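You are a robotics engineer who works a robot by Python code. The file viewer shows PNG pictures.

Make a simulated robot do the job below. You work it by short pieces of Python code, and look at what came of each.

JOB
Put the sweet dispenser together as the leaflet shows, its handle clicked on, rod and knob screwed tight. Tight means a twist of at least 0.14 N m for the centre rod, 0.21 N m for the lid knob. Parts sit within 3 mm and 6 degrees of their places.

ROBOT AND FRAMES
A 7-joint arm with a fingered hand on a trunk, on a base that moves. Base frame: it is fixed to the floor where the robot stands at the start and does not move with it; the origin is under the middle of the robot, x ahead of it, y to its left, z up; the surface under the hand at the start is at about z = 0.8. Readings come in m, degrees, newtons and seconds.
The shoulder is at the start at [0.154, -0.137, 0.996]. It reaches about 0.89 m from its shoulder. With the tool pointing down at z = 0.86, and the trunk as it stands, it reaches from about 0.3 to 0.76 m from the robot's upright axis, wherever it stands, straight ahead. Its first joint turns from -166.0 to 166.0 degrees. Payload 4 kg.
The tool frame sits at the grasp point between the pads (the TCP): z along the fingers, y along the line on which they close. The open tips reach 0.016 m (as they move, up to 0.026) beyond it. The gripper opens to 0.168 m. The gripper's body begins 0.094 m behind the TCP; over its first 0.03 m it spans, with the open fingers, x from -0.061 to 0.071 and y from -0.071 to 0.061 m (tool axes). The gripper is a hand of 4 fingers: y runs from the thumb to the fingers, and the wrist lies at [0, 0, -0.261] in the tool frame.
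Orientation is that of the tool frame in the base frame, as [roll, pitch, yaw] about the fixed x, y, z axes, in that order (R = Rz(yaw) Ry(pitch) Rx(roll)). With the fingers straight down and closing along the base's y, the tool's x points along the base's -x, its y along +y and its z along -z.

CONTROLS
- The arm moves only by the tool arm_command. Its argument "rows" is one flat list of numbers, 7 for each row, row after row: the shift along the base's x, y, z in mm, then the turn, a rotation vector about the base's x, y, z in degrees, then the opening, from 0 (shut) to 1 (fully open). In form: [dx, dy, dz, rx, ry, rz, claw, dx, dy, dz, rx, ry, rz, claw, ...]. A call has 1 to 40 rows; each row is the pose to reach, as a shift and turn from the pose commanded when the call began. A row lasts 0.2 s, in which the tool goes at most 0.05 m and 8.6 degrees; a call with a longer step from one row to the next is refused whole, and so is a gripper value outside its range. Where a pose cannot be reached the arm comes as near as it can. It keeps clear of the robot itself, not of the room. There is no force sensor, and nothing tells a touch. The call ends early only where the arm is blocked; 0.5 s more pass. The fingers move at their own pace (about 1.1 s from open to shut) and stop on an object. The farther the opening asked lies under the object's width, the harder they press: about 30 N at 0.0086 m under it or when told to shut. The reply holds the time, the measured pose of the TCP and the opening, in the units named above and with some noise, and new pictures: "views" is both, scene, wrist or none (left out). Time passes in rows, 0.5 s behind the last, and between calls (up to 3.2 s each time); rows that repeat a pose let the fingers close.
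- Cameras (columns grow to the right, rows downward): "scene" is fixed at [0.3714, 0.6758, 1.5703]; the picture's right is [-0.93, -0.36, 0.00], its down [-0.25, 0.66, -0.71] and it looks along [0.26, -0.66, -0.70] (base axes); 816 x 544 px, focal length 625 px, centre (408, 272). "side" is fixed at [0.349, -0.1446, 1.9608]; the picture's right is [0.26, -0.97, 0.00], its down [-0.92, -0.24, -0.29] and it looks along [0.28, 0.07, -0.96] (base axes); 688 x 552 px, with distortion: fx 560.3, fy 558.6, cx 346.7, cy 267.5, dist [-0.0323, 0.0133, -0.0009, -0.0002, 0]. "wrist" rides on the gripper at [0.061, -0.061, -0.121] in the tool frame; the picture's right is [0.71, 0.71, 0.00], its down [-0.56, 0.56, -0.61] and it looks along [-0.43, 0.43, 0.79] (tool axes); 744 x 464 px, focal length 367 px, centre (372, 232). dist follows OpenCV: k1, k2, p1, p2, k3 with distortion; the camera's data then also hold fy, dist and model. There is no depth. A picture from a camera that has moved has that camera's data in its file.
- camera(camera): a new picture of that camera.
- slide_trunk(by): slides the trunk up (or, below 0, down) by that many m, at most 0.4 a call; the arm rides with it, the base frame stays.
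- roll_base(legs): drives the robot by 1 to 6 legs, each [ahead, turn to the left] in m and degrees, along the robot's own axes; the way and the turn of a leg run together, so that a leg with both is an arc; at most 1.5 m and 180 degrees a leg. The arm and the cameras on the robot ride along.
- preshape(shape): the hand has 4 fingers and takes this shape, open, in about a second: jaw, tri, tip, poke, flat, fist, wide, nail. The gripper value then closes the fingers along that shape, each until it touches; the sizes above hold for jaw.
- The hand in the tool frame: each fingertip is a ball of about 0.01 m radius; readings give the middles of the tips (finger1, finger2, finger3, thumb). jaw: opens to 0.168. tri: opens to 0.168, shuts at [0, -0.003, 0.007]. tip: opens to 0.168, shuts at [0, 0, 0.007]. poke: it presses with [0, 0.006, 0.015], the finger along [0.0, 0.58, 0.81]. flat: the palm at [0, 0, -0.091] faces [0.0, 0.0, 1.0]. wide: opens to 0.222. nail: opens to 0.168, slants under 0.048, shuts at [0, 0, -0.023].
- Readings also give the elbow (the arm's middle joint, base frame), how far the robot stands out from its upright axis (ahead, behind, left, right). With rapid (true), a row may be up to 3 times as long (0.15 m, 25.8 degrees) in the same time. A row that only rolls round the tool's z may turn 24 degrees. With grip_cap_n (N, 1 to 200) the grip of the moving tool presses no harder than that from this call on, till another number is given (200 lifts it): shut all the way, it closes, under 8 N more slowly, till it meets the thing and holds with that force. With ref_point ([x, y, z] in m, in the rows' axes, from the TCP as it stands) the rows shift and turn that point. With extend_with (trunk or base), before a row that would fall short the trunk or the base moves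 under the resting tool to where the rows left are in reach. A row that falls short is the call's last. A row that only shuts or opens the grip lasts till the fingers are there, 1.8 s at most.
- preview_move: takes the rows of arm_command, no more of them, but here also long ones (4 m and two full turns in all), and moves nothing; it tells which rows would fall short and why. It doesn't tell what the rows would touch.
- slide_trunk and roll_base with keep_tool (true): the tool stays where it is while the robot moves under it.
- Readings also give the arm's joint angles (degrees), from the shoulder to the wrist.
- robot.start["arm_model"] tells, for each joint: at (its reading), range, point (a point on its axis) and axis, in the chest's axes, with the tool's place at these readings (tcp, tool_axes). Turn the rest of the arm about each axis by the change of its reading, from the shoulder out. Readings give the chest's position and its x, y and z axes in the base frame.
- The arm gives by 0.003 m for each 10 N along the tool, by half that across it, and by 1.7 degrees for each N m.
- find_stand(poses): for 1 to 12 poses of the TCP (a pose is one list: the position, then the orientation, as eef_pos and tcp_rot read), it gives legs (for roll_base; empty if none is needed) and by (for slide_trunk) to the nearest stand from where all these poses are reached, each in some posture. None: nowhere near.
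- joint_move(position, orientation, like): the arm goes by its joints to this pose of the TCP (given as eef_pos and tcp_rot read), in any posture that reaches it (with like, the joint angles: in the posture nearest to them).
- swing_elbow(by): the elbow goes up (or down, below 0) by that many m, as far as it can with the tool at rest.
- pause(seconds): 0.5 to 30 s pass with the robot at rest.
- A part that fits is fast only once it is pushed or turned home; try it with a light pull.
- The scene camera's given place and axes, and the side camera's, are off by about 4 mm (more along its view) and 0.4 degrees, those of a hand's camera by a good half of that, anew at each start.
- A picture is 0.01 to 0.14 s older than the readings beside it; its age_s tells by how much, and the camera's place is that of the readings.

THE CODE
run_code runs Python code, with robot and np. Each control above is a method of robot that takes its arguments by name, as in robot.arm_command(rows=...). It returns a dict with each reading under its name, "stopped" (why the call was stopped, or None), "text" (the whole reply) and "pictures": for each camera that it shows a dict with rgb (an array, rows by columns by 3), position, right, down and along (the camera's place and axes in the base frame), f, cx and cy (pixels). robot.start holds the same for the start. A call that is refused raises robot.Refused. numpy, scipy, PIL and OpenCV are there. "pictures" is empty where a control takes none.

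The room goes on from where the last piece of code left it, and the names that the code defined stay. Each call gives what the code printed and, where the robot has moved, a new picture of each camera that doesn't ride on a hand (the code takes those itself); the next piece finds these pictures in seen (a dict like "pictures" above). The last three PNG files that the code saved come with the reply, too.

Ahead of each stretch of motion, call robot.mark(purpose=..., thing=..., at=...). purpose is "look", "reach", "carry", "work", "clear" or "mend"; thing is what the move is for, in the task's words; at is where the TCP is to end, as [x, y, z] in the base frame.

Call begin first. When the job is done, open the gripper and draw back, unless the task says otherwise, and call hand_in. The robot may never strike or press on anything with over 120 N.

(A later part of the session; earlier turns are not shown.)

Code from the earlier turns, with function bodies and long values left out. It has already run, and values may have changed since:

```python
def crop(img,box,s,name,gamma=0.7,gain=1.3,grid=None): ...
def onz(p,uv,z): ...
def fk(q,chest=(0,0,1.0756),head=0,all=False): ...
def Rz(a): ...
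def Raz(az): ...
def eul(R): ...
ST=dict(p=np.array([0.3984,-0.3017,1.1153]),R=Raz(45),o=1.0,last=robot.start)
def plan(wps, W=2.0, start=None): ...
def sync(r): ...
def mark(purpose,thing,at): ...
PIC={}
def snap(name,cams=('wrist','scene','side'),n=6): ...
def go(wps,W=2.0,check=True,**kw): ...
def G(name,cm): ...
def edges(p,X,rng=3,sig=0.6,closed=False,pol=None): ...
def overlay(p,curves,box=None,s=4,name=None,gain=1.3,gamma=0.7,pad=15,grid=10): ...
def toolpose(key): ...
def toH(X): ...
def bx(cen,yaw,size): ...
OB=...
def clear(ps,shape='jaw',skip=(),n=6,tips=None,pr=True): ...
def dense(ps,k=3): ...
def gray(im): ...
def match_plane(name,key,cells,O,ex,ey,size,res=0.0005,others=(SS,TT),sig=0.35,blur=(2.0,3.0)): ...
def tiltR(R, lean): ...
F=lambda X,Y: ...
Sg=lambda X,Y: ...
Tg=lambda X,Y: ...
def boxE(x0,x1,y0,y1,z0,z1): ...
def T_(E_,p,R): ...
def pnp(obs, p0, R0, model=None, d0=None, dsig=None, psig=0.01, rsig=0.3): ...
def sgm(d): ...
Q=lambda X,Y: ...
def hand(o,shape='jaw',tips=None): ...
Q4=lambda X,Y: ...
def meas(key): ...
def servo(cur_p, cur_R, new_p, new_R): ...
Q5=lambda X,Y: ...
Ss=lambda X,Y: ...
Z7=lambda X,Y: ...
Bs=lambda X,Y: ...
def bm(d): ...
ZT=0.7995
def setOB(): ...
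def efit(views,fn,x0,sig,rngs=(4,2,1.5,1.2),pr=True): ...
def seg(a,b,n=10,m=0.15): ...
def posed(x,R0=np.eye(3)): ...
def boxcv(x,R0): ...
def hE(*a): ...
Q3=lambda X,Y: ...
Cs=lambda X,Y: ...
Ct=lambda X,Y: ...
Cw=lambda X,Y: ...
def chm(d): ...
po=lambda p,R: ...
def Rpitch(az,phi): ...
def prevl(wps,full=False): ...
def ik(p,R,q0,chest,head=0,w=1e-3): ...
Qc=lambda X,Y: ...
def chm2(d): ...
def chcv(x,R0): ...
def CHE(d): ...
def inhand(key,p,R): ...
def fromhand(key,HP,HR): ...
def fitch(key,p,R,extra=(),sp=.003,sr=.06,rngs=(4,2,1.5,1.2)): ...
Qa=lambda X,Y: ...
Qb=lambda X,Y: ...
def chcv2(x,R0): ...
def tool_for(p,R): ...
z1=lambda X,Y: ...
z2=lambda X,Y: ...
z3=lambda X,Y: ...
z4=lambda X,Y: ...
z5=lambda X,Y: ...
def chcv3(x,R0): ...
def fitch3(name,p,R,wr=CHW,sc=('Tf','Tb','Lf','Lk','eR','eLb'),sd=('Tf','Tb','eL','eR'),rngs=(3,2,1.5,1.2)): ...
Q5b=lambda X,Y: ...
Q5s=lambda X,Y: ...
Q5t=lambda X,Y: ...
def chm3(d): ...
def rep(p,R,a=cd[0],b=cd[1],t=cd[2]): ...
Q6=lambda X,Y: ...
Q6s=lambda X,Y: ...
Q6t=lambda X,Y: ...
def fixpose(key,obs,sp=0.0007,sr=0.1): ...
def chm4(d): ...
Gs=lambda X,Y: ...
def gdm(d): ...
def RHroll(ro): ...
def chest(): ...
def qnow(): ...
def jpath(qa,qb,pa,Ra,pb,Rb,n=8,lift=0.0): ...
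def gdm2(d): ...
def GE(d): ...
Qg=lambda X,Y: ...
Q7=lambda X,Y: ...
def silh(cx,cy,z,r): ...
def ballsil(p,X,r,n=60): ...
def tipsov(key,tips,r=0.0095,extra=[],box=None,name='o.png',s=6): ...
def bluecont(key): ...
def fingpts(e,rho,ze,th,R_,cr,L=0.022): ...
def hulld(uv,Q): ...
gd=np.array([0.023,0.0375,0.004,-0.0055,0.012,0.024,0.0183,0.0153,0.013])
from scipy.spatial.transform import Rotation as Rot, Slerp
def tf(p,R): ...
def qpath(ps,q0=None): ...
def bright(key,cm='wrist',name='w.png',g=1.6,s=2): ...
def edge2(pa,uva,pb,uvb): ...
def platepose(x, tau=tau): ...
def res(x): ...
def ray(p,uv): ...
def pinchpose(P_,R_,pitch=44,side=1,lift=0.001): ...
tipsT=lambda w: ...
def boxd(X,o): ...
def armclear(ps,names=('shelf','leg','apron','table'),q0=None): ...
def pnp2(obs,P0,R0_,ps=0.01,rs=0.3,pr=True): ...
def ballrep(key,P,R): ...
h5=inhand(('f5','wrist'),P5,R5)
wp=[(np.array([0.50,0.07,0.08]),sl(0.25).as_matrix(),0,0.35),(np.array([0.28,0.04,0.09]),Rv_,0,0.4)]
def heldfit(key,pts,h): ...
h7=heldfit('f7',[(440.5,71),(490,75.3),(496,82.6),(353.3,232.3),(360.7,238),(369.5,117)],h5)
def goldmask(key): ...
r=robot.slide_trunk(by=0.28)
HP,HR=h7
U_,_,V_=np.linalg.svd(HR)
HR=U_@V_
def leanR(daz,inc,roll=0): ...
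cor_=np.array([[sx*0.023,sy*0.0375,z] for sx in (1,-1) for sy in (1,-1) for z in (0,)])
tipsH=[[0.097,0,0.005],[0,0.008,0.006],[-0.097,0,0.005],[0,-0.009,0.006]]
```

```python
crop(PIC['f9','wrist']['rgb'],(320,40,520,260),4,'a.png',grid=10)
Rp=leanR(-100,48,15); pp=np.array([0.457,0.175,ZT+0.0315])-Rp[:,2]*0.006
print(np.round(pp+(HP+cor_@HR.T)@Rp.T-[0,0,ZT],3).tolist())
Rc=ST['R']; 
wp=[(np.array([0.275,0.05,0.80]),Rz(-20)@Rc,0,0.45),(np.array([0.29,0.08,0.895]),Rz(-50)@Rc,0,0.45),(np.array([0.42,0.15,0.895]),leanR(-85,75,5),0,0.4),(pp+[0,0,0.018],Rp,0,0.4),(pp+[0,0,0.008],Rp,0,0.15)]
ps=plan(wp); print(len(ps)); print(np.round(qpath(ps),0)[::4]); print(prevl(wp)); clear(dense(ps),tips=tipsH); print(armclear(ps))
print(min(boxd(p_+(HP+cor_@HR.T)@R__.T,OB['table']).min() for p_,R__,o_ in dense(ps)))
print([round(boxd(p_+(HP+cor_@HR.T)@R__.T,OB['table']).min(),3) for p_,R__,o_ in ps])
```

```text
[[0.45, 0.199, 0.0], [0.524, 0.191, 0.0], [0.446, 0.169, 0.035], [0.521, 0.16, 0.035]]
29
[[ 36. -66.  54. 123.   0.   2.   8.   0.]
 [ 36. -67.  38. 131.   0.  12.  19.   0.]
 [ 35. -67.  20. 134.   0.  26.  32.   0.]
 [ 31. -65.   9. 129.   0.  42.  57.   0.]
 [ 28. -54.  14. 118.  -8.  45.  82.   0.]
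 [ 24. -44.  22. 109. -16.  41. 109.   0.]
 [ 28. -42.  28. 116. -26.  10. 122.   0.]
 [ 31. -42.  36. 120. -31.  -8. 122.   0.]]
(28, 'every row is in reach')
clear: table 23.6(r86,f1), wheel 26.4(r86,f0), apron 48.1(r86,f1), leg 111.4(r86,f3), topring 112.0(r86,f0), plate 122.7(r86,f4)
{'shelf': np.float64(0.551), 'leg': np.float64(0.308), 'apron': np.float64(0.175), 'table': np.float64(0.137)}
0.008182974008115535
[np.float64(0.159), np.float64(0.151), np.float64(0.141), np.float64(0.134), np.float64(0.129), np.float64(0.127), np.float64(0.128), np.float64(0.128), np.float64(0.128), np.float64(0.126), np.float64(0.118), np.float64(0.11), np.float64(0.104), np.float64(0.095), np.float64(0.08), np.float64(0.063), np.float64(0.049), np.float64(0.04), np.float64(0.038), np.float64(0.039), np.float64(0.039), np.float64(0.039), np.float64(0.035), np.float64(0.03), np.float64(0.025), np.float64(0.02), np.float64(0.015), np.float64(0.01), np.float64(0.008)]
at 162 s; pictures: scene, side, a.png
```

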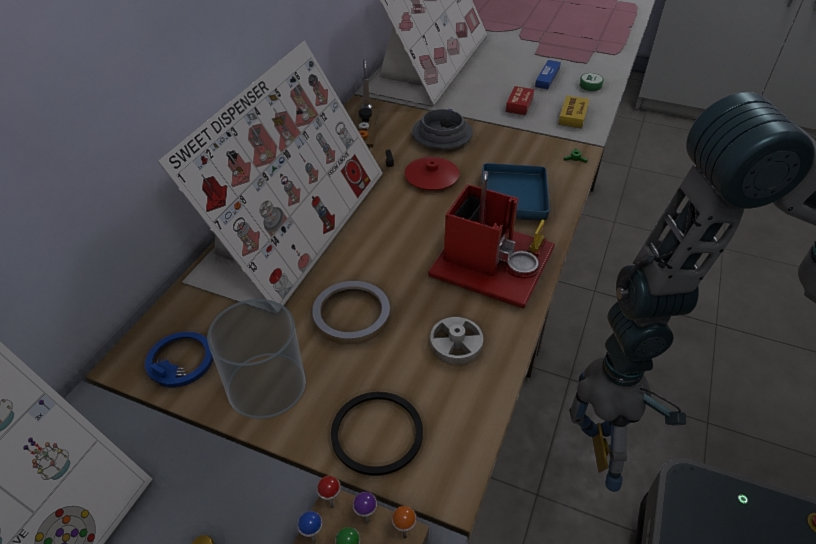

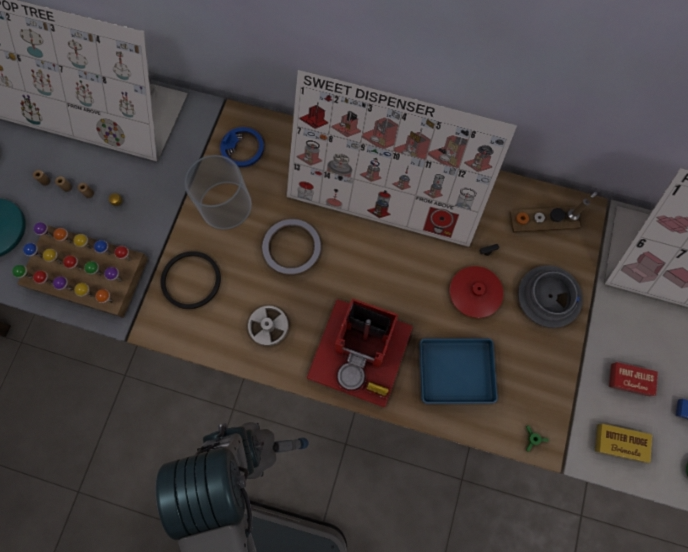

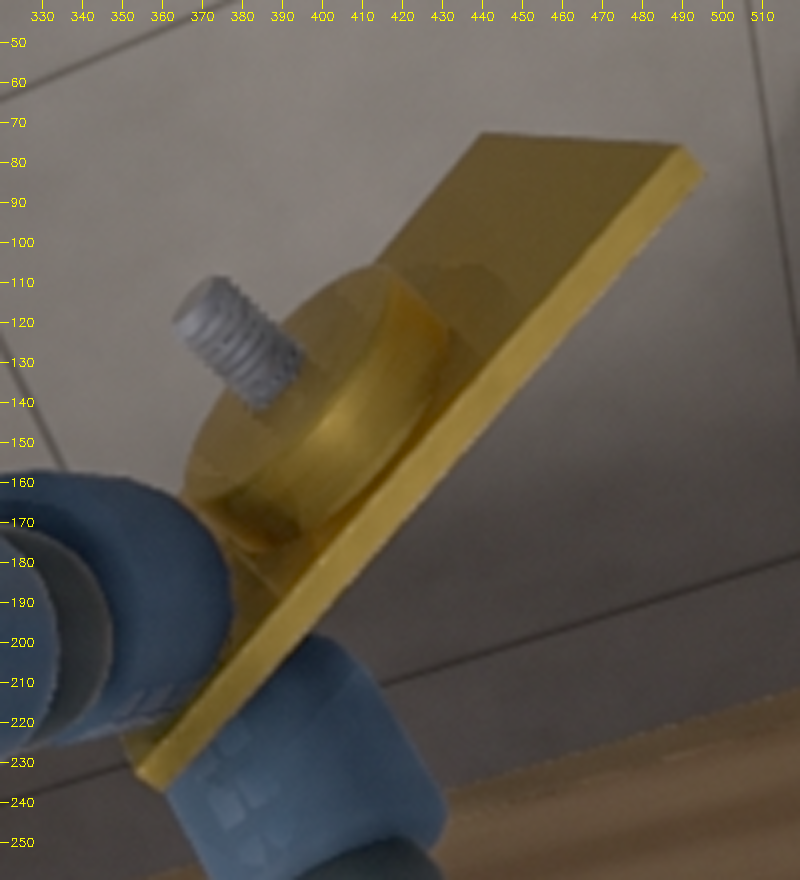

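```python
wp=[(ST['p']+[0,0,0.02],Rz(-2)@Rc,0,0.2)]+[(a,b,o_,min(s_,0.36)) for a,b,o_,s_ in wp]
r=go(wp); print(r['fingertips'])
snap('h0'); bright('h0')
p=G('h0','wrist'); P,R=fromhand(('h0','wrist'),HP,HR); overlay(p,T_(GE(gd),P,R),s=5,name='a.png',pad=25)
```

```text
t 169.6 pos [0.4538, 0.1706, 0.8438] rot [-136.7, -11.4, -20.4] open 0.0019 q [28.2, -38.8, 35.1, 121.8, -31.5, -8.9, 120.3] stopped None err mm [-1.  -0.9  0.5] deg 0.47
[[0.0972, -0.0008, 0.0047], [-0.0009, 0.0068, 0.0052], [-0.0969, -0.0003, 0.0052], [0.0002, -0.0089, 0.0061]]
at 170 s; pictures: scene, side, w.png, a.png
```

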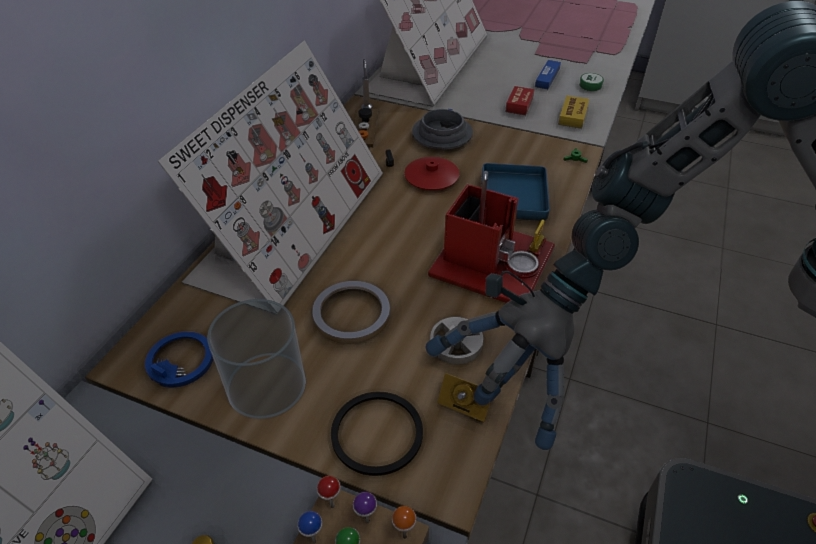

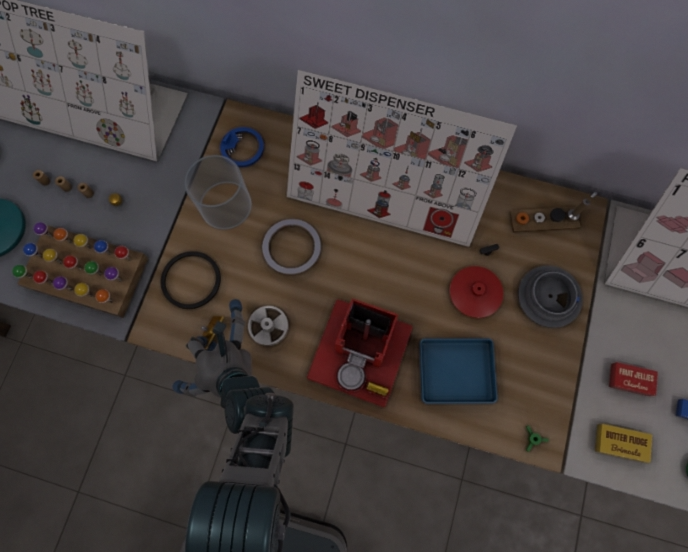

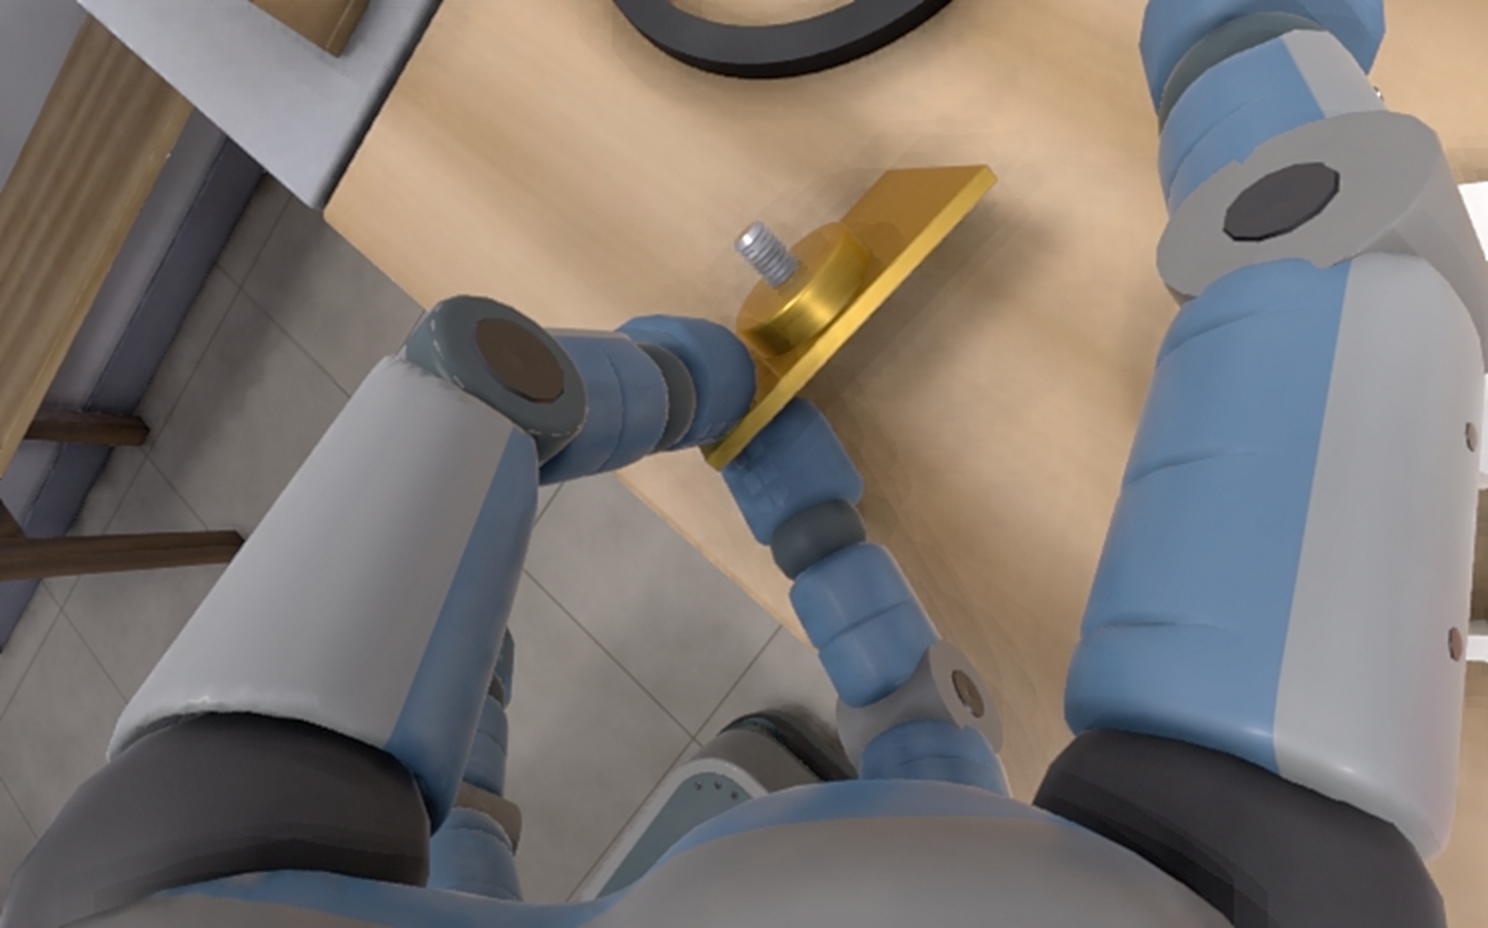

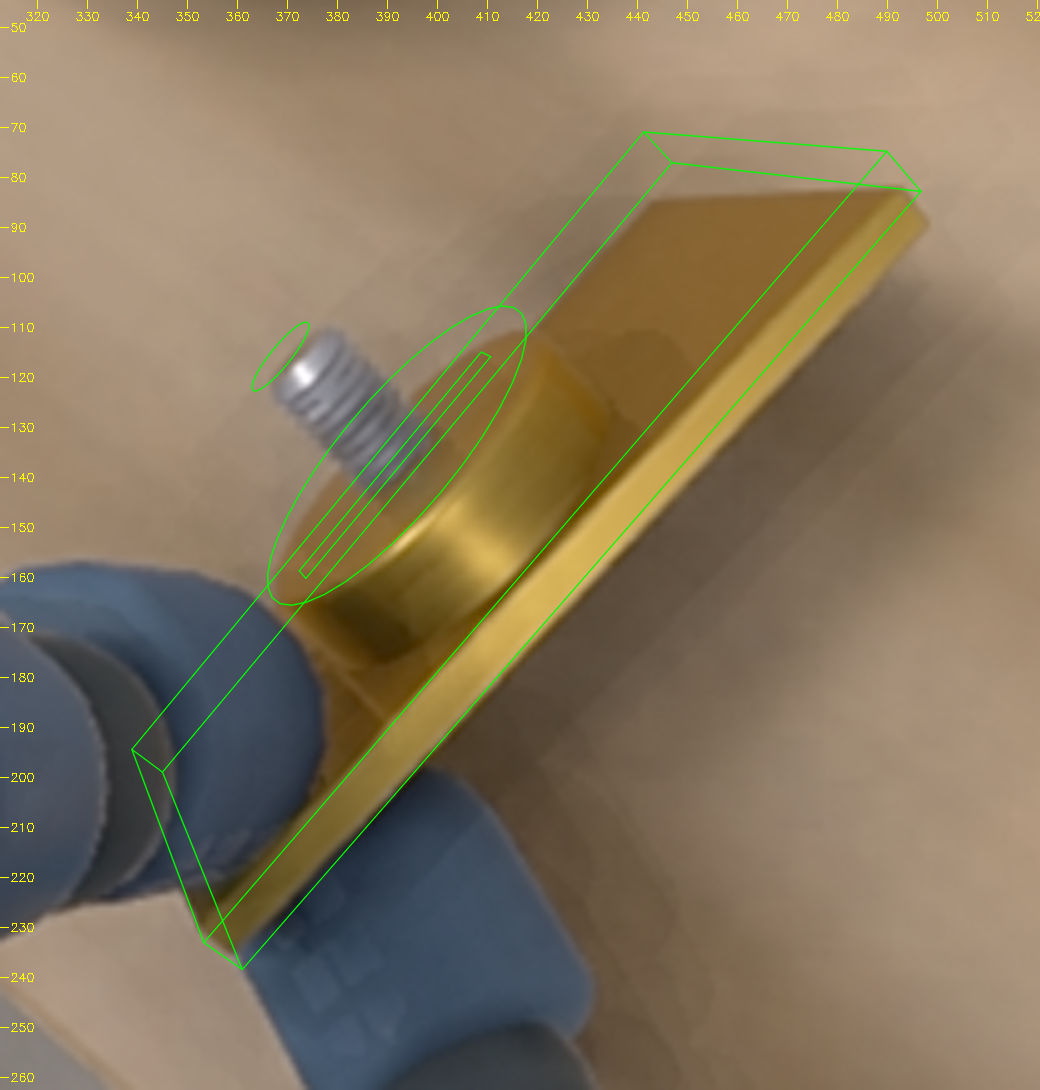

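```python
h0=heldfit('h0',[(443,84.7),(493,82),(498.8,89.3),(352.8,230.5),(359.5,235.5),(373,118)],(HP,HR))
P,R=fromhand(('h0','wrist'),*h0); print(np.round(P+cor_@R.T-[0,0,ZT],4)); print(toolpose(('h0','wrist'))[0],ST['p'])
p=G('h0','scene'); overlay(p,T_(GE(gd),P,R),s=12,name='a.png',pad=15)
```

```text
res [ 0.3  0.1 -0.6 -0.3 -0.1  0.7 -0.2 -0.3  0.5  0.9  0.1 -1.1] d mm [-1.2 -1.  -2.3] deg [-2.2  5.8 -0.7]
ball [-0.015   0.0276 -0.0049]
ball [-0.0165  0.0283  0.0124]
plate axes in tool [[-0.35, 0.06, 0.93], [-0.94, -0.03, -0.35], [0.01, -1.0, 0.07]]
[[0.4472 0.2012 0.0081]
 [0.5213 0.1915 0.0015]
 [0.4465 0.1722 0.0438]
 [0.5206 0.1625 0.0372]]
[0.45449958 0.17446624 0.84258415] [0.45479727 0.17145059 0.84330694]
at 170 s; pictures: a.png
```

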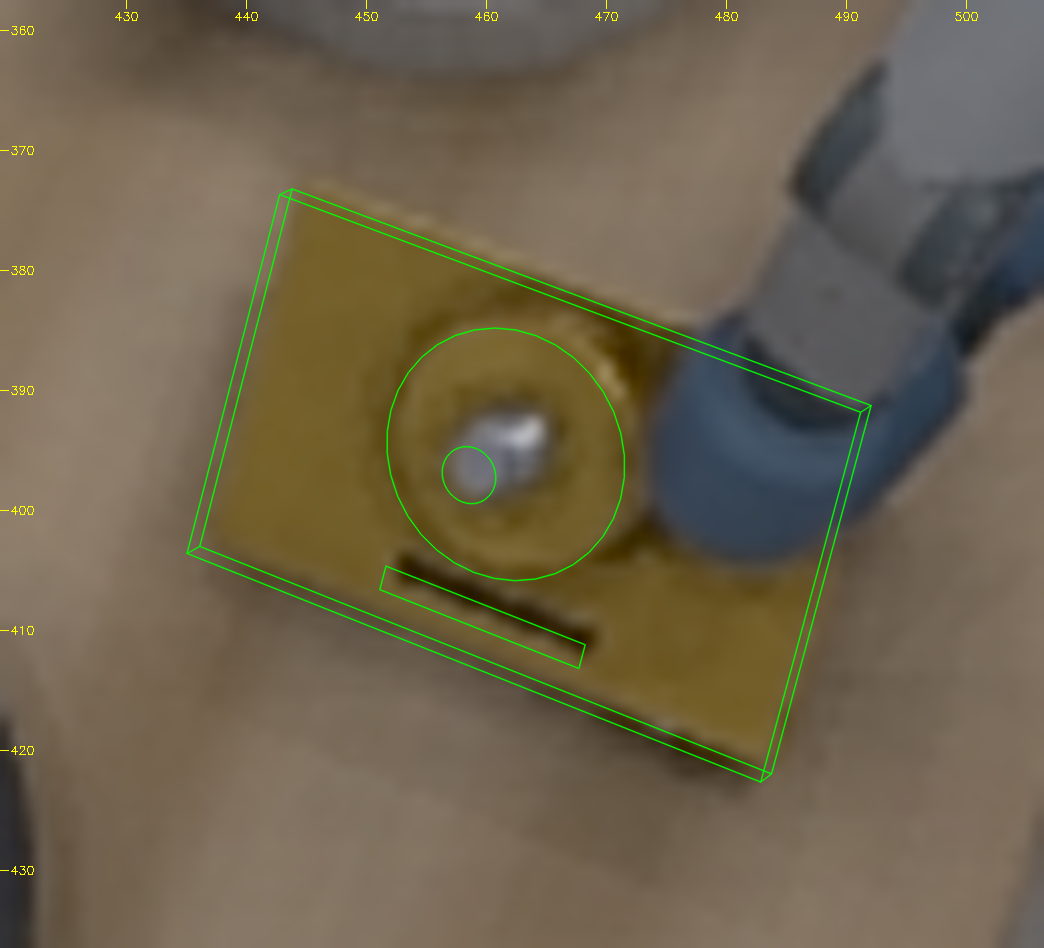

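```python
d_=np.array([np.cos(np.radians(-100)),np.sin(np.radians(-100)),0])
p1_=ST['p']+[0,0,-0.009]
r=go([(p1_,Rp,0,0.08)])
r=go([(p1_+[0,0,0.001],Rp,0.012,0.1),(p1_+[0,0,0.000],Rp,0.024,0.05),(p1_+d_*0.004+[0,0,-0.002],Rp,0.024,0.05),(p1_+d_*0.024+[0,0,-0.002],Rp,0.024,0.08)])
print(r['fingertips'])
snap('h1'); bright('h1')
```

```text
t 170.9 pos [0.452, 0.1736, 0.8353] rot [-136.7, -11.4, -20.3] open 0.0019 q [28.2, -38.8, 36.5, 121.7, -31.7, -10.1, 119.5] stopped None err mm [-2.8  2.1  1. ] deg 0.44
t 174.0 pos [0.4496, 0.1488, 0.8322] rot [-136.7, -11.4, -20.4] open 0.0246 q [31.0, -38.1, 36.9, 122.7, -33.4, -9.6, 116.1] stopped None err mm [-1.   1.  -0.1] deg 0.47
[[0.1238, -0.0002, -0.0131], [-0.0006, 0.021, 0.0065], [-0.124, -0.0004, -0.0118], [0.0005, -0.0213, 0.0058]]
at 174 s; pictures: scene, side, w.png
```

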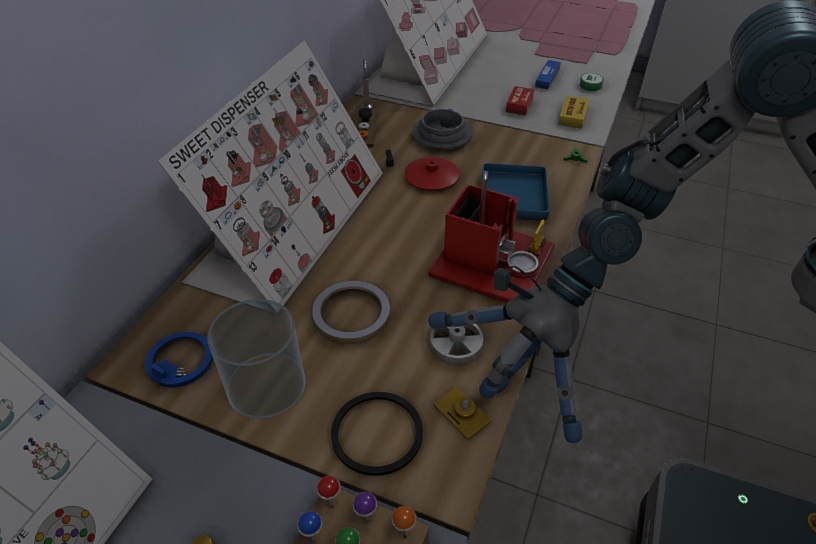

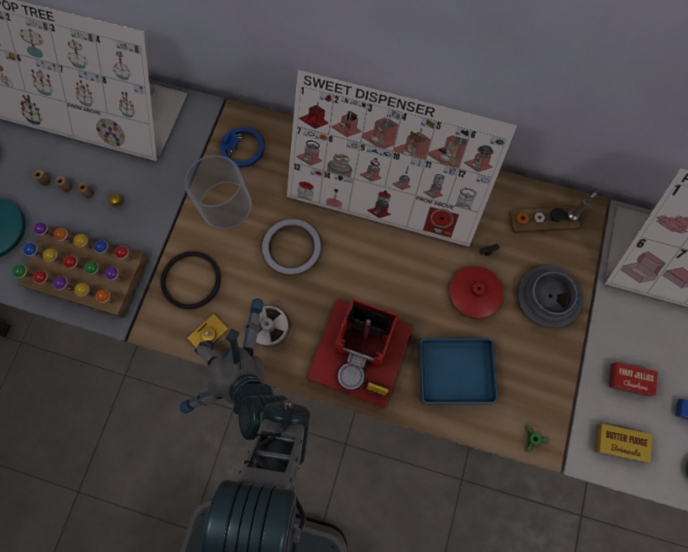

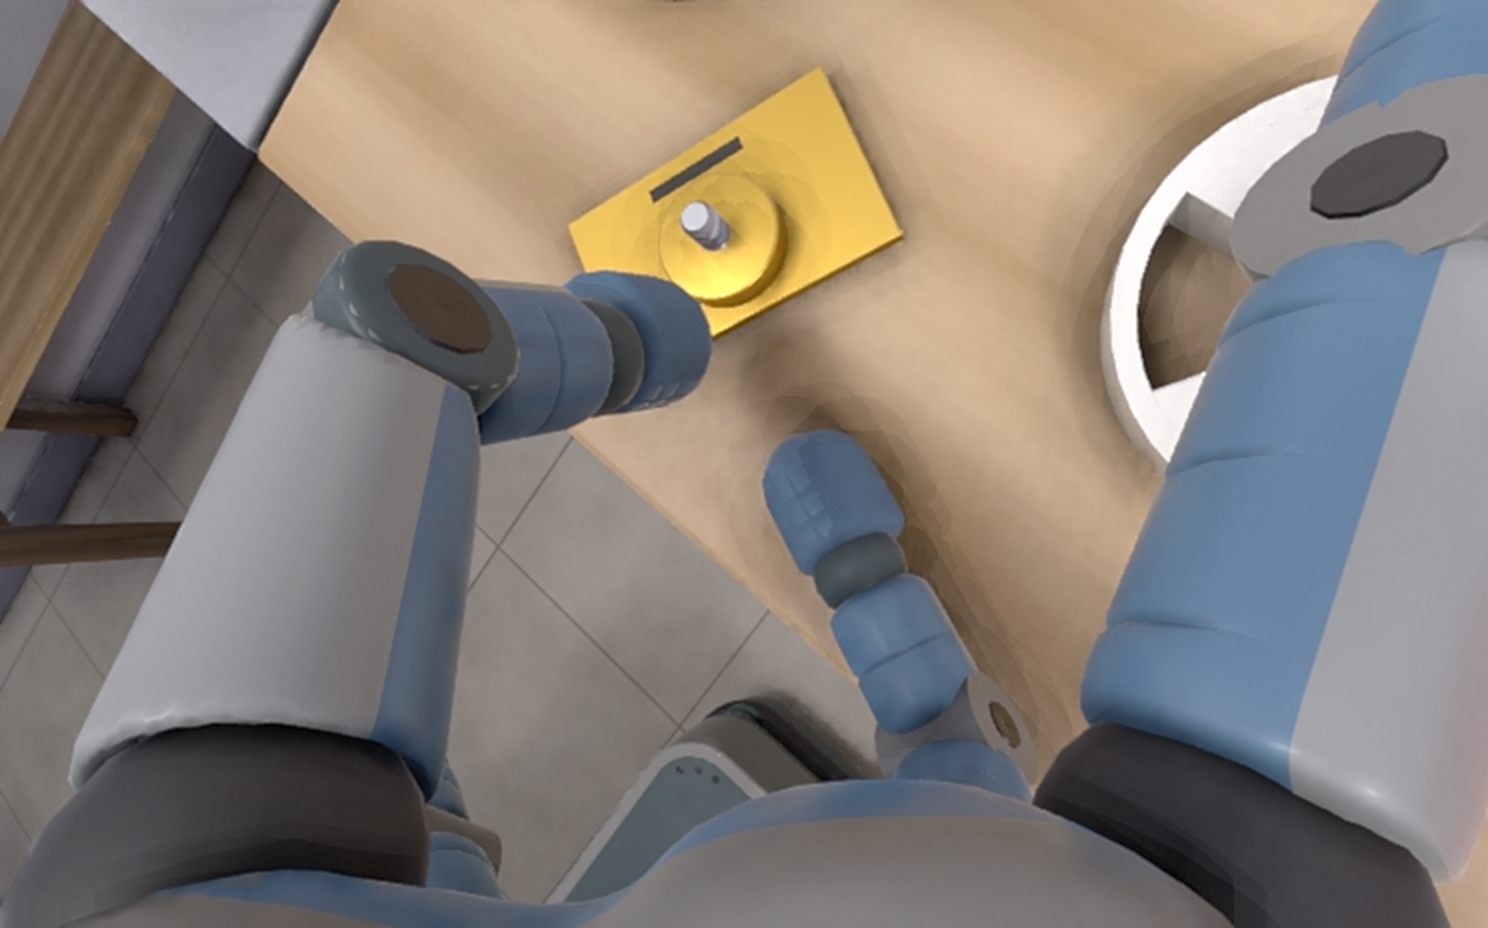

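```python
p=G('h1','wrist')
cs=np.array([onz(p,uv,ZT+0.004) for uv in [(284.3,113.3),(410.5,33.8),(451.3,116.3)]]); print(cs)
yaw=np.degrees(np.arctan2(*(cs[1]-cs[2])[:2][::-1])); gR=Rz(yaw); gp=(cs[0]+cs[2])/2; gp[2]=ZT; print(gp,yaw)
gp,gR=pnp2([(p,(0.023,0.0373,0.004),(284.3,113.3)),(p,(0.023,-0.0373,0.004),(410.5,33.8)),(p,(-0.023,-0.0373,0.004),(451.3,116.3)),(p,(-0.0055,0,0.024),(347.5,108.5))],gp,gR,rs=0.003)
print(gp,eul(gR)); 
a=overlay(p,T_(GE(gd),gp,gR),s=6,name='a.png',pad=15)
for key,cm,seg_ in [('h1','wrist',((0.409,0.10),(0.412,0.17))),('h1','wrist',((0.414,0.26),(0.416,0.34))),('g6','side',((0.405,-0.05),(0.415,0.33))),('g6','scene',((0.405,-0.02),(0.415,0.33)))]:
    p=G(key,cm); X=np.c_[np.linspace(seg_[0],seg_[1],25),np.full(25,ZT)]
    o=edges(p,X,rng=10 if cm=='wrist' else 4)
    E_=onz(p,o[0][o[2]],ZT); k=np.polyfit(E_[:,1],E_[:,0],1); print(key,cm,k,np.polyval(k,[0.15,0.2,0.25]),np.std(E_[:,0]-np.polyval(k,E_[:,1])))
crop(PIC['h1','wrist']['rgb'],(280,205,440,350),7,'b.png',grid=10)
```

```text
[[0.46203328 0.23065661 0.8035    ]
 [0.52623319 0.19346172 0.8035    ]
 [0.50387823 0.1538476  0.8035    ]]
[0.48295576 0.1922521  0.7995    ] 60.56318282397557
res [-0.2  0.4 -0.6 -1.  -0.4 -0.4  1.1  1. ] d mm [-0.   0.5 -0.6] deg [-0.   0.  -0.1]
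[0.48292867 0.19270415 0.79889048] [ 0.02809852  0.0445477  60.48734828]
h1 wrist [0.04454384 0.40958914] [0.41627072 0.41849791 0.4207251 ] 3.535976395582316e-05
h1 wrist [0.12618258 0.37984263] [0.39877002 0.40507915 0.41138828] 0.002112468572861119
g6 side [0.02630093 0.41181345] [0.41575859 0.41707363 0.41838868] 0.0005199043225649756
g6 scene [0.026606   0.40949028] [0.41348118 0.41481148 0.41614178] 0.000350246396041562
at 174 s; pictures: a.png, b.png
```

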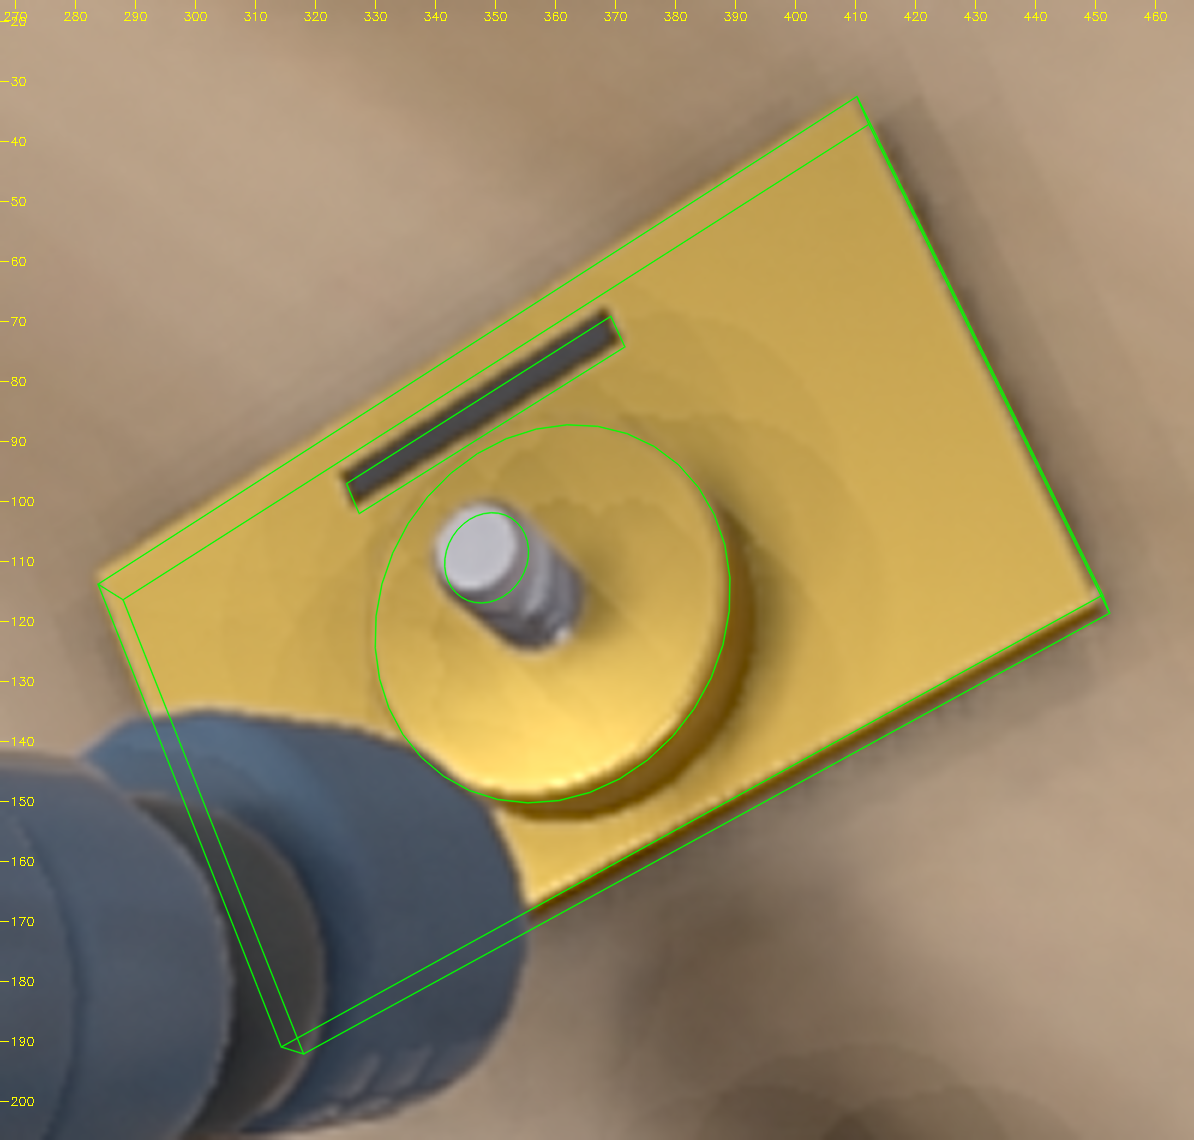

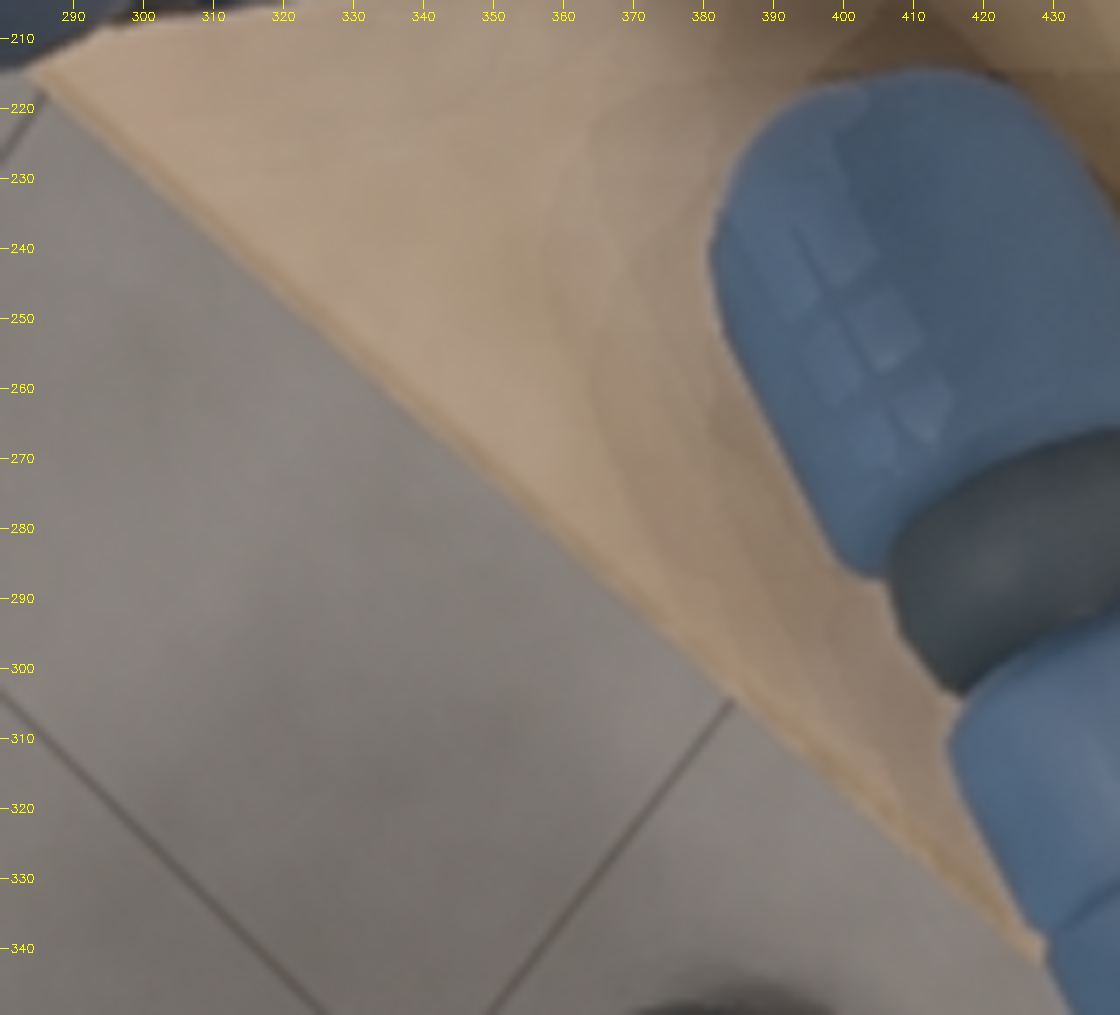

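```python
OB['table']=('box',np.array([0.7225,-0.11,ZT-0.0125]),Rz(-1.52),np.array([0.315,1.5,0.0125]))
tn=Rz(-1.52)@np.array([1.,0,0]); tt=Rz(-1.52)@np.array([0,1.,0])
def edgept(y): return np.array([0.4105+0.0265*y,y,ZT])
print(boxd(edgept(0.19)-[0,0,0.01],OB['table']))
OB['table']=('box',edgept(0.0)+tn*0.315-[0,0,0.0125],Rz(-1.52),np.array([0.315,1.5,0.0125]))
Rlev=Rot.from_rotvec(-tt*np.pi/2).as_matrix()@Raz(-1.52); print(np.round(Rlev,2))
ch,hd=chest()
for y in (0.12,0.19,0.26):
    pl_=edgept(y)-tn*(0.0115+0.007)+[0,0,0.002]
    for seed in ([20,-40,40,120,0,-60,0],[80,-110,60,110,60,-60,30],[-20,10,60,130,0,-100,0]):
        print(y,np.round(ik(pl_,Rlev,np.array(seed,float),ch,hd)[0]),round(ik(pl_,Rlev,np.array(seed,float),ch,hd)[1],4))
pin=gp+gR@np.array([-0.0055,0,0]); pin[2]=0.8283
pe=edgept(0.19)+tn*(0.0285-0.018); pe[2]=0.8283
pl_=edgept(0.19)-tn*(0.0115+0.007)+[0,0,0.002]
sl=Slerp([0,1],Rot.from_matrix([Raz(-1.52),Rlev]))
wp=[(pin+[0,0,0.03],Raz(-119.5),0.03,0.8),(pin,Raz(-119.5),0.014,0.5),(pe,Raz(-1.52),0,0.5),(pe+[0,0,0.025],Raz(-1.52),0.03,0.5),(np.array([0.375,0.19,0.845]),sl(0.5).as_matrix(),0.03,0.8),(pl_-tn*0.03,Rlev,0.03,0.8),(pl_,Rlev,0.03,0.3)]
ps=plan(wp); print(np.round(qpath(ps),0)[::4]); print(prevl(wp))
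```

```text
-0.00018524493787169805
[[ 0.02  0.02  1.  ]
 [ 0.71  0.71 -0.03]
 [-0.71  0.71 -0.  ]]
0.12 [  74. -109.   95.   86.  -84. -115. -129.] 35.7
0.12 [  61. -135.   90.   87.   84.  -14.   40.] 15.8
0.12 [ -70.   75.   82.  123.    9. -115.  -37.] 0.0
0.19 [ -8. -85.  94. 118.  84.   3.  76.] 12.8
0.19 [  57. -135.   96.   65.   84.  -10.   26.] 8.5
0.19 [ -70.   64.   82.  122.  -17. -115.  -61.] 0.0
0.26 [ -74.   59.   84.  114.  -44. -115.  -86.] 0.0
0.26 [ -9. -82.  88. 106.  84.   2.  59.] 16.7
0.26 [ -74.   59.   84.  114.  -44. -115.  -86.] 0.0
[[  30.  -38.   36.  121.  -32.   -6.  117.    0.]
 [  17.  -35.   34.  101.  -16.   32.  115.    0.]
 [   6.  -33.   45.   82.   -0.   54.  100.    0.]
 [   9.  -38.   44.   84.   -0.   52.   73.    0.]
 [  13.  -43.   43.   86.   -0.   51.   43.    0.]
 [  16.  -48.   42.   88.   -0.   50.   13.    0.]
 [  19.  -53.   39.   90.    1.   50.  -10.    0.]
 [  24.  -81.   28.  119.   25.   15.    2.    0.]
 [  23. -108.   53.  126.   61.   -3.   42.    0.]
 [  -2.  -97.   95.  114.   84.    9.   75.    0.]]
(38, 'would fall short: row 35, 36, 37, 38 (row 35: joint 5 at its end (1 is at the shoulder); short by 0.003 m and 82.0 degrees; another posture of the arm reaches the last pose; with extend_with the robot looks for a place from which the rows are in reach)')
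at 174 s; pictures: scene, side
```

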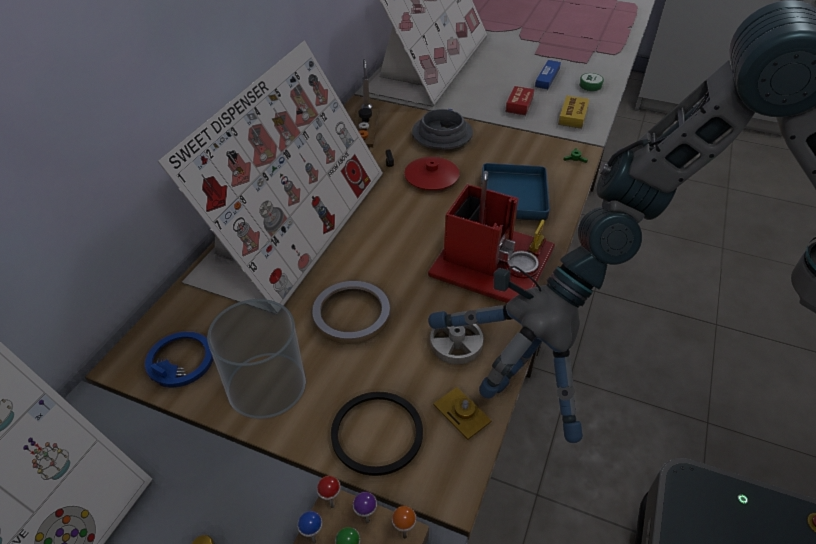

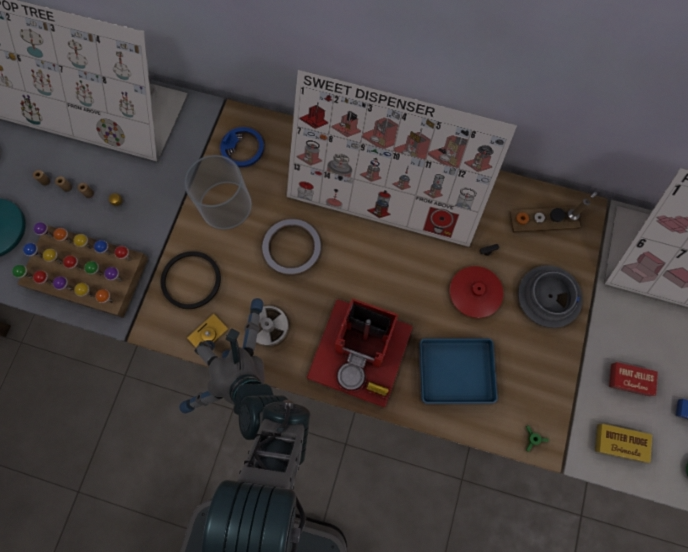

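```python
RNG=np.array(robot.start['arm_model']['range'])
def qpath2(ps,q0,ch,hd=0):
    q=np.array(q0,float); out=[]
    for p_,R_,o_ in ps:
        q,e=ik(p_,R_,q,ch,hd); out.append(np.r_[q,e])
    return np.array(out)
start=(pe+[0,0,0.025],Raz(-1.52),0.2)
wpl=[(np.array([0.375,0.19,0.845]),sl(0.5).as_matrix(),0.03,0.8),(pl_-tn*0.025,Rlev,0.03,0.8),(pl_,Rlev,0.03,0.3)]
try: psl=plan(wpl,start=start)
except Exception as e: print(e)
print(len(psl))
for bxs in (0,-0.08,-0.16,-0.24):
    for dz in (0,-0.15,-0.3,-0.45):
        c_=ch+[bxs,0,dz]
        Q=qpath2([start]+psl,[15,-45,40,90,0,50,-10],c_)
        mar=np.minimum(Q[:,:7]-RNG[:,0],RNG[:,1]-Q[:,:7]).min()
        print(bxs,dz,'err',round(Q[:,7].max(),1),'step',round(np.abs(np.diff(Q[:,:7],axis=0)).max()),'margin',round(mar),np.round(Q[0,:7]),np.round(Q[-1,:7]))
```

```text
tuple indices must be integers or slices, not str
Traceback (most recent call last):
  File "code116", line 11, in <module>
    print(len(psl))
              ^^^
NameError: name 'psl' is not defined
at 174 s; pictures: none, as the robot has not moved
```

```python
def S_(p,R,o=0.2): return dict(p=np.array(p),R=R,o=o)
psl=plan(wpl,start=S_(*start))
for bxs in (0,-0.08,-0.16,-0.24):
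    for dz in (0,-0.15,-0.3,-0.45):
        c_=ch+[bxs,0,dz]
        Q=qpath2([start]+psl,[15,-45,40,90,0,50,-10],c_)
        mar=np.minimum(Q[:,:7]-RNG[:,0],RNG[:,1]-Q[:,:7]).min()
        print(bxs,dz,'err',round(Q[:,7].max(),1),'step',round(np.abs(np.diff(Q[:,:7],axis=0)).max()),'margin',round(mar),np.round(Q[0,:7]),np.round(Q[-1,:7]))
```

```text
0 0 err 12.8 step 15 margin 0 [ 15. -47.  37.  92.  -0.  52. -11.] [ -8. -85.  94. 118.  84.   3.  77.]
0 -0.15 err 13.7 step 16 margin 0 [ 12. -44.  24.  80.  -0.  76. -12.] [ -7. -86.  59. 147.  84.   4.  71.]
0 -0.3 err 160.1 step 30 margin 0 [  1. -29.  25.  49.   0. 106. -16.] [ 56. -99.  55.   2. -84. 115.  75.]
0 -0.45 err 109.7 step 110 margin 0 [-20.  -0.  18.  32.   0. 115. -24.] [-164.  130.   64.    2.   52.   24.  -65.]
-0.08 0 err 0.0 step 32 margin 0 [  8. -34.  49.  70.  -0.  61. -18.] [  45. -114.  100.   60.   83.  -18.   23.]
-0.08 -0.15 err 0.0 step 27 margin 0 [  4. -28.  39.  56.  -0.  85. -19.] [  46. -115.   67.   93.   83.  -18.   24.]
-0.08 -0.3 err 28.2 step 97 margin 0 [-17.  -0.  44.  16.   0. 115. -26.] [-151.  133.   48.   75.   22.  -31.  -33.]
-0.08 -0.45 err 79.6 step 96 margin 0 [-17.  -0.  31.  15.  -0. 113. -26.] [-134.  121.   28.   77.   15.  -15.  -41.]
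-0.16 0 err 0.0 step 16 margin 0 [ -7. -11.  70.  31.  -0.  79. -26.] [ 20. -80.  97.  70.  83. -29.  30.]
-0.16 -0.15 err 204.0 step 36 margin 0 [-15.  -0.  63.  15.   0.  99. -28.] [ 12. -42.  70.   2. -84. 115.  78.]
-0.16 -0.3 err 52.2 step 52 margin 0 [-15.  -0.  48.  15.   0. 103. -28.] [-143.  130.   66.   41.   14.  -16.  -41.]
-0.16 -0.45 err 124.8 step 135 margin 0 [-15.  -0.  35.  15.  -0. 101. -28.] [-135.  125.   70.    2.   13.   17.  -49.]
-0.24 0 err 38.5 step 26 margin 12 [-14.  -0.  79.  15.  -0.  76. -30.] [-36.   9.  93.  74.  68. -59.  20.]
-0.24 -0.15 err 53.9 step 25 margin 13 [-14.  -0.  64.  15.  -0.  86. -30.] [-51.  32.  58. 100.  44. -61.  -4.]
-0.24 -0.3 err 88.6 step 45 margin 0 [-14.  -0.  51.  15.  -0.  90. -30.] [-104.   99.   58.   56.    7.  -24.  -42.]
-0.24 -0.45 err 139.1 step 35 margin 12 [-14.  -0.  39.  15.  -0.  87. -30.] [-37.  17.  10. 102.  24. -21. -36.]
at 174 s; pictures: none, as the robot has not moved
```

```python
rows_=[]
for ye in (0.03,0.10,0.19):
    pe_=edgept(ye)+tn*(0.0285-0.018); pe_[2]=0.8283; plv=edgept(ye)-tn*(0.0115+0.007)+[0,0,0.002]
    st=(pe_+[0,0,0.025],Raz(-1.52),0.2)
    psl=plan([(np.array([0.385,ye,0.845]),sl(0.5).as_matrix(),0.03,0.9),(plv-tn*0.02,Rlev,0.03,0.9),(plv,Rlev,0.03,0.5)],start=S_(*st))
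    for bxs in (0,-0.08,-0.16):
        for dz in (0,-0.12,-0.22):
            for seed in ([15,-45,40,90,0,50,-10],[-10,0,40,90,0,50,-40],[-50,40,40,90,0,50,-60]):
                Q=qpath2([st]+psl,seed,ch+[bxs,0,dz])
                mar=np.minimum(Q[:,:7]-RNG[:,0],RNG[:,1]-Q[:,:7]).min(); stp=np.abs(np.diff(Q[:,:7],axis=0)).max()
                if Q[:,7].max()<0.1 and stp<20: print(ye,bxs,dz,'step',round(stp),'margin',round(mar),np.round(Q[0,:7]),np.round(Q[-1,:7]))
```

```text
0.03 -0.08 0 step 17 margin 0 [ 24. -37.  42.  82.  -0.  56. -31.] [  75. -124.   96.   76.   83.  -39.   35.]
0.03 -0.08 0 step 14 margin 5 [-35.  43.  44.  78.  -0.  57. -52.] [ -93.  127.   94.   76.  -74.  -56. -116.]
0.03 -0.08 -0.12 step 19 margin 0 [ 22. -34.  32.  73.  -0.  74. -32.] [  75. -124.   69.  103.   83.  -39.   35.]
0.03 -0.08 -0.12 step 14 margin 7 [-32.  40.  34.  70.  -0.  76. -51.] [ -91.  126.   68.  102.  -75.  -56. -117.]
0.03 -0.16 0 step 14 margin 0 [ 14. -21.  59.  52.  -0.  70. -36.] [ 50. -93.  95.  78.  83. -45.  36.]
0.03 -0.16 0 step 16 margin 11 [ -4.   2.  56.  57.  -0.  67. -42.] [ -19.   21.   79.  114.    5. -103.  -40.]
0.03 -0.16 0 step 14 margin 20 [-21.  25.  60.  49.  -0.  71. -47.] [ -74.  104.   93.   72.  -63.  -58. -104.]
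0.03 -0.16 -0.12 step 17 margin 0 [  9. -14.  54.  37.  -0.  89. -37.] [ 50. -93.  69. 104.  83. -45.  36.]
0.03 -0.16 -0.12 step 18 margin 2 [ -3.   1.  52.  41.  -0.  88. -41.] [-19.  21.  52. 134.   6. -96. -39.]
0.03 -0.16 -0.12 step 16 margin 17 [-14.  16.  54.  36.  -1.  90. -44.] [ -70.  101.   66.   99.  -66.  -58. -107.]
0.1 0 -0.22 step 17 margin 0 [-43.  45.  17.  76.  -0.  87. -45.] [-116.  133.   37.  125.  -43.  -66.  -85.]
0.1 -0.08 0 step 18 margin 0 [-10.   1.  39.  88.  -0.  53. -34.] [ -58.   62.   80.  115.   12. -105.  -33.]
0.1 -0.08 0 step 15 margin 8 [-39.  40.  45.  76.  -0.  58. -44.] [-108.  125.   88.   77.  -46.  -69.  -89.]
0.1 -0.08 -0.12 step 18 margin 7 [-36.  36.  36.  68.  -0.  76. -44.] [-104.  122.   62.  102.  -47.  -68.  -90.]
0.1 -0.16 0 step 14 margin 0 [  7. -19.  62.  47.  -0.  72. -31.] [ 38. -89.  96.  75.  83. -37.  34.]
0.1 -0.16 0 step 17 margin 15 [ -9.   1.  59.  52.  -0.  70. -35.] [-59.  60.  81.  97.  25. -88. -20.]
0.1 -0.16 0 step 14 margin 29 [-24.  21.  62.  45.  -0.  72. -40.] [-83. 100.  89.  74. -43. -68. -86.]
0.1 -0.16 -0.12 step 16 margin 20 [-16.  10.  58.  29.   0.  93. -38.] [-103.  113.   67.   81.  -16.  -58.  -58.]
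0.19 0 0 step 15 margin 10 [-53.  45.  36.  93.  -0.  51. -36.] [-130.  107.   92.   77.   67.  -63.   20.]
0.19 0 -0.12 step 18 margin 2 [-51.  43.  25.  85.  -0.  70. -35.] [-128.  106.   65.  103.   65.  -63.   18.]
0.19 0 -0.22 step 17 margin 0 [-47.  38.  22.  70.  -0.  88. -34.] [-114.   94.   39.  124.   54.  -63.    6.]
0.19 -0.08 0 step 14 margin 24 [-43.  34.  49.  70.  -0.  61. -35.] [-109.   94.   89.   76.   48.  -68.    1.]
0.19 -0.08 -0.12 step 15 margin 15 [-40.  30.  40.  61.  -0.  79. -34.] [-106.   91.   62.  101.   45.  -67.   -2.]
0.19 -0.16 0 step 16 margin 0 [ -7. -11.  70.  31.  -0.  79. -26.] [ 18. -77.  97.  72.  83. -29.  32.]
0.19 -0.16 0 step 18 margin 0 [-15.  -0.  68.  34.  -0.  78. -28.] [-60.  37.  94.  82.  82. -65.  37.]
0.19 -0.16 0 step 16 margin 29 [-24.  11.  70.  31.  -0.  79. -30.] [-86.  75.  88.  74.  36. -68. -11.]
at 174 s; pictures: none, as the robot has not moved
```

```python
pa=ST['p']+np.array([0,0.005,0.055]); Ra=ST['R']
qa=ik(pa,Ra,np.array(qnow(),float),ch,hd)[0]
pb=pin+[0,0,0.055]; Rb=Raz(-119.5)
qb=ik(pb,Rb,np.array([-50,45,38,88,0,52,80.]),ch,hd)[0]; print(qa,qb)
js=[fk(qa+(qb-qa)*t,ch,hd) for t in np.linspace(0,1,13)]
for j in js: print(np.round(j[0],3),np.round(j[1][:,2],2))
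clear([(j[0],j[1],1.0) for j in js]); clear([(pa,Ra,1.0)])
```

```text
[ 30.3 -38.3  26.7 123.1 -32.5  -1.2 122.1] [-46.8  38.3  41.5  76.8  -0.   61.7  82.7]
[0.45  0.153 0.887] [ 0.37  0.59 -0.72]
[0.468 0.157 0.878] [ 0.34  0.55 -0.77]
[0.483 0.161 0.87 ] [ 0.31  0.5  -0.81]
[0.496 0.164 0.864] [ 0.29  0.44 -0.85]
[0.506 0.167 0.86 ] [ 0.26  0.39 -0.88]
[0.514 0.17  0.857] [ 0.24  0.33 -0.91]
[0.519 0.172 0.856] [ 0.21  0.27 -0.94]
[0.52  0.175 0.857] [ 0.18  0.22 -0.96]
[0.519 0.177 0.86 ] [ 0.15  0.16 -0.97]
[0.514 0.18  0.864] [ 0.12  0.12 -0.99]
[0.506 0.182 0.869] [ 0.08  0.07 -0.99]
[0.494 0.185 0.876] [ 0.04  0.03 -1.  ]
[0.48  0.188 0.883] [ 0. -0. -1.]
clear: wheel -27.4(r4,f1), table 4.8(r2,f1), apron 29.3(r2,f1), leg 67.2(r9,f3), topring 88.9(r5,f0), globe 98.9(r8,f0)
clear: table 9.7(r0,f1), apron 34.2(r0,f1), wheel 38.8(r0,f1), plate 107.0(r0,f1), topring 132.1(r0,f0), leg 145.1(r0,f2)
at 174 s; pictures: none, as the robot has not moved
```

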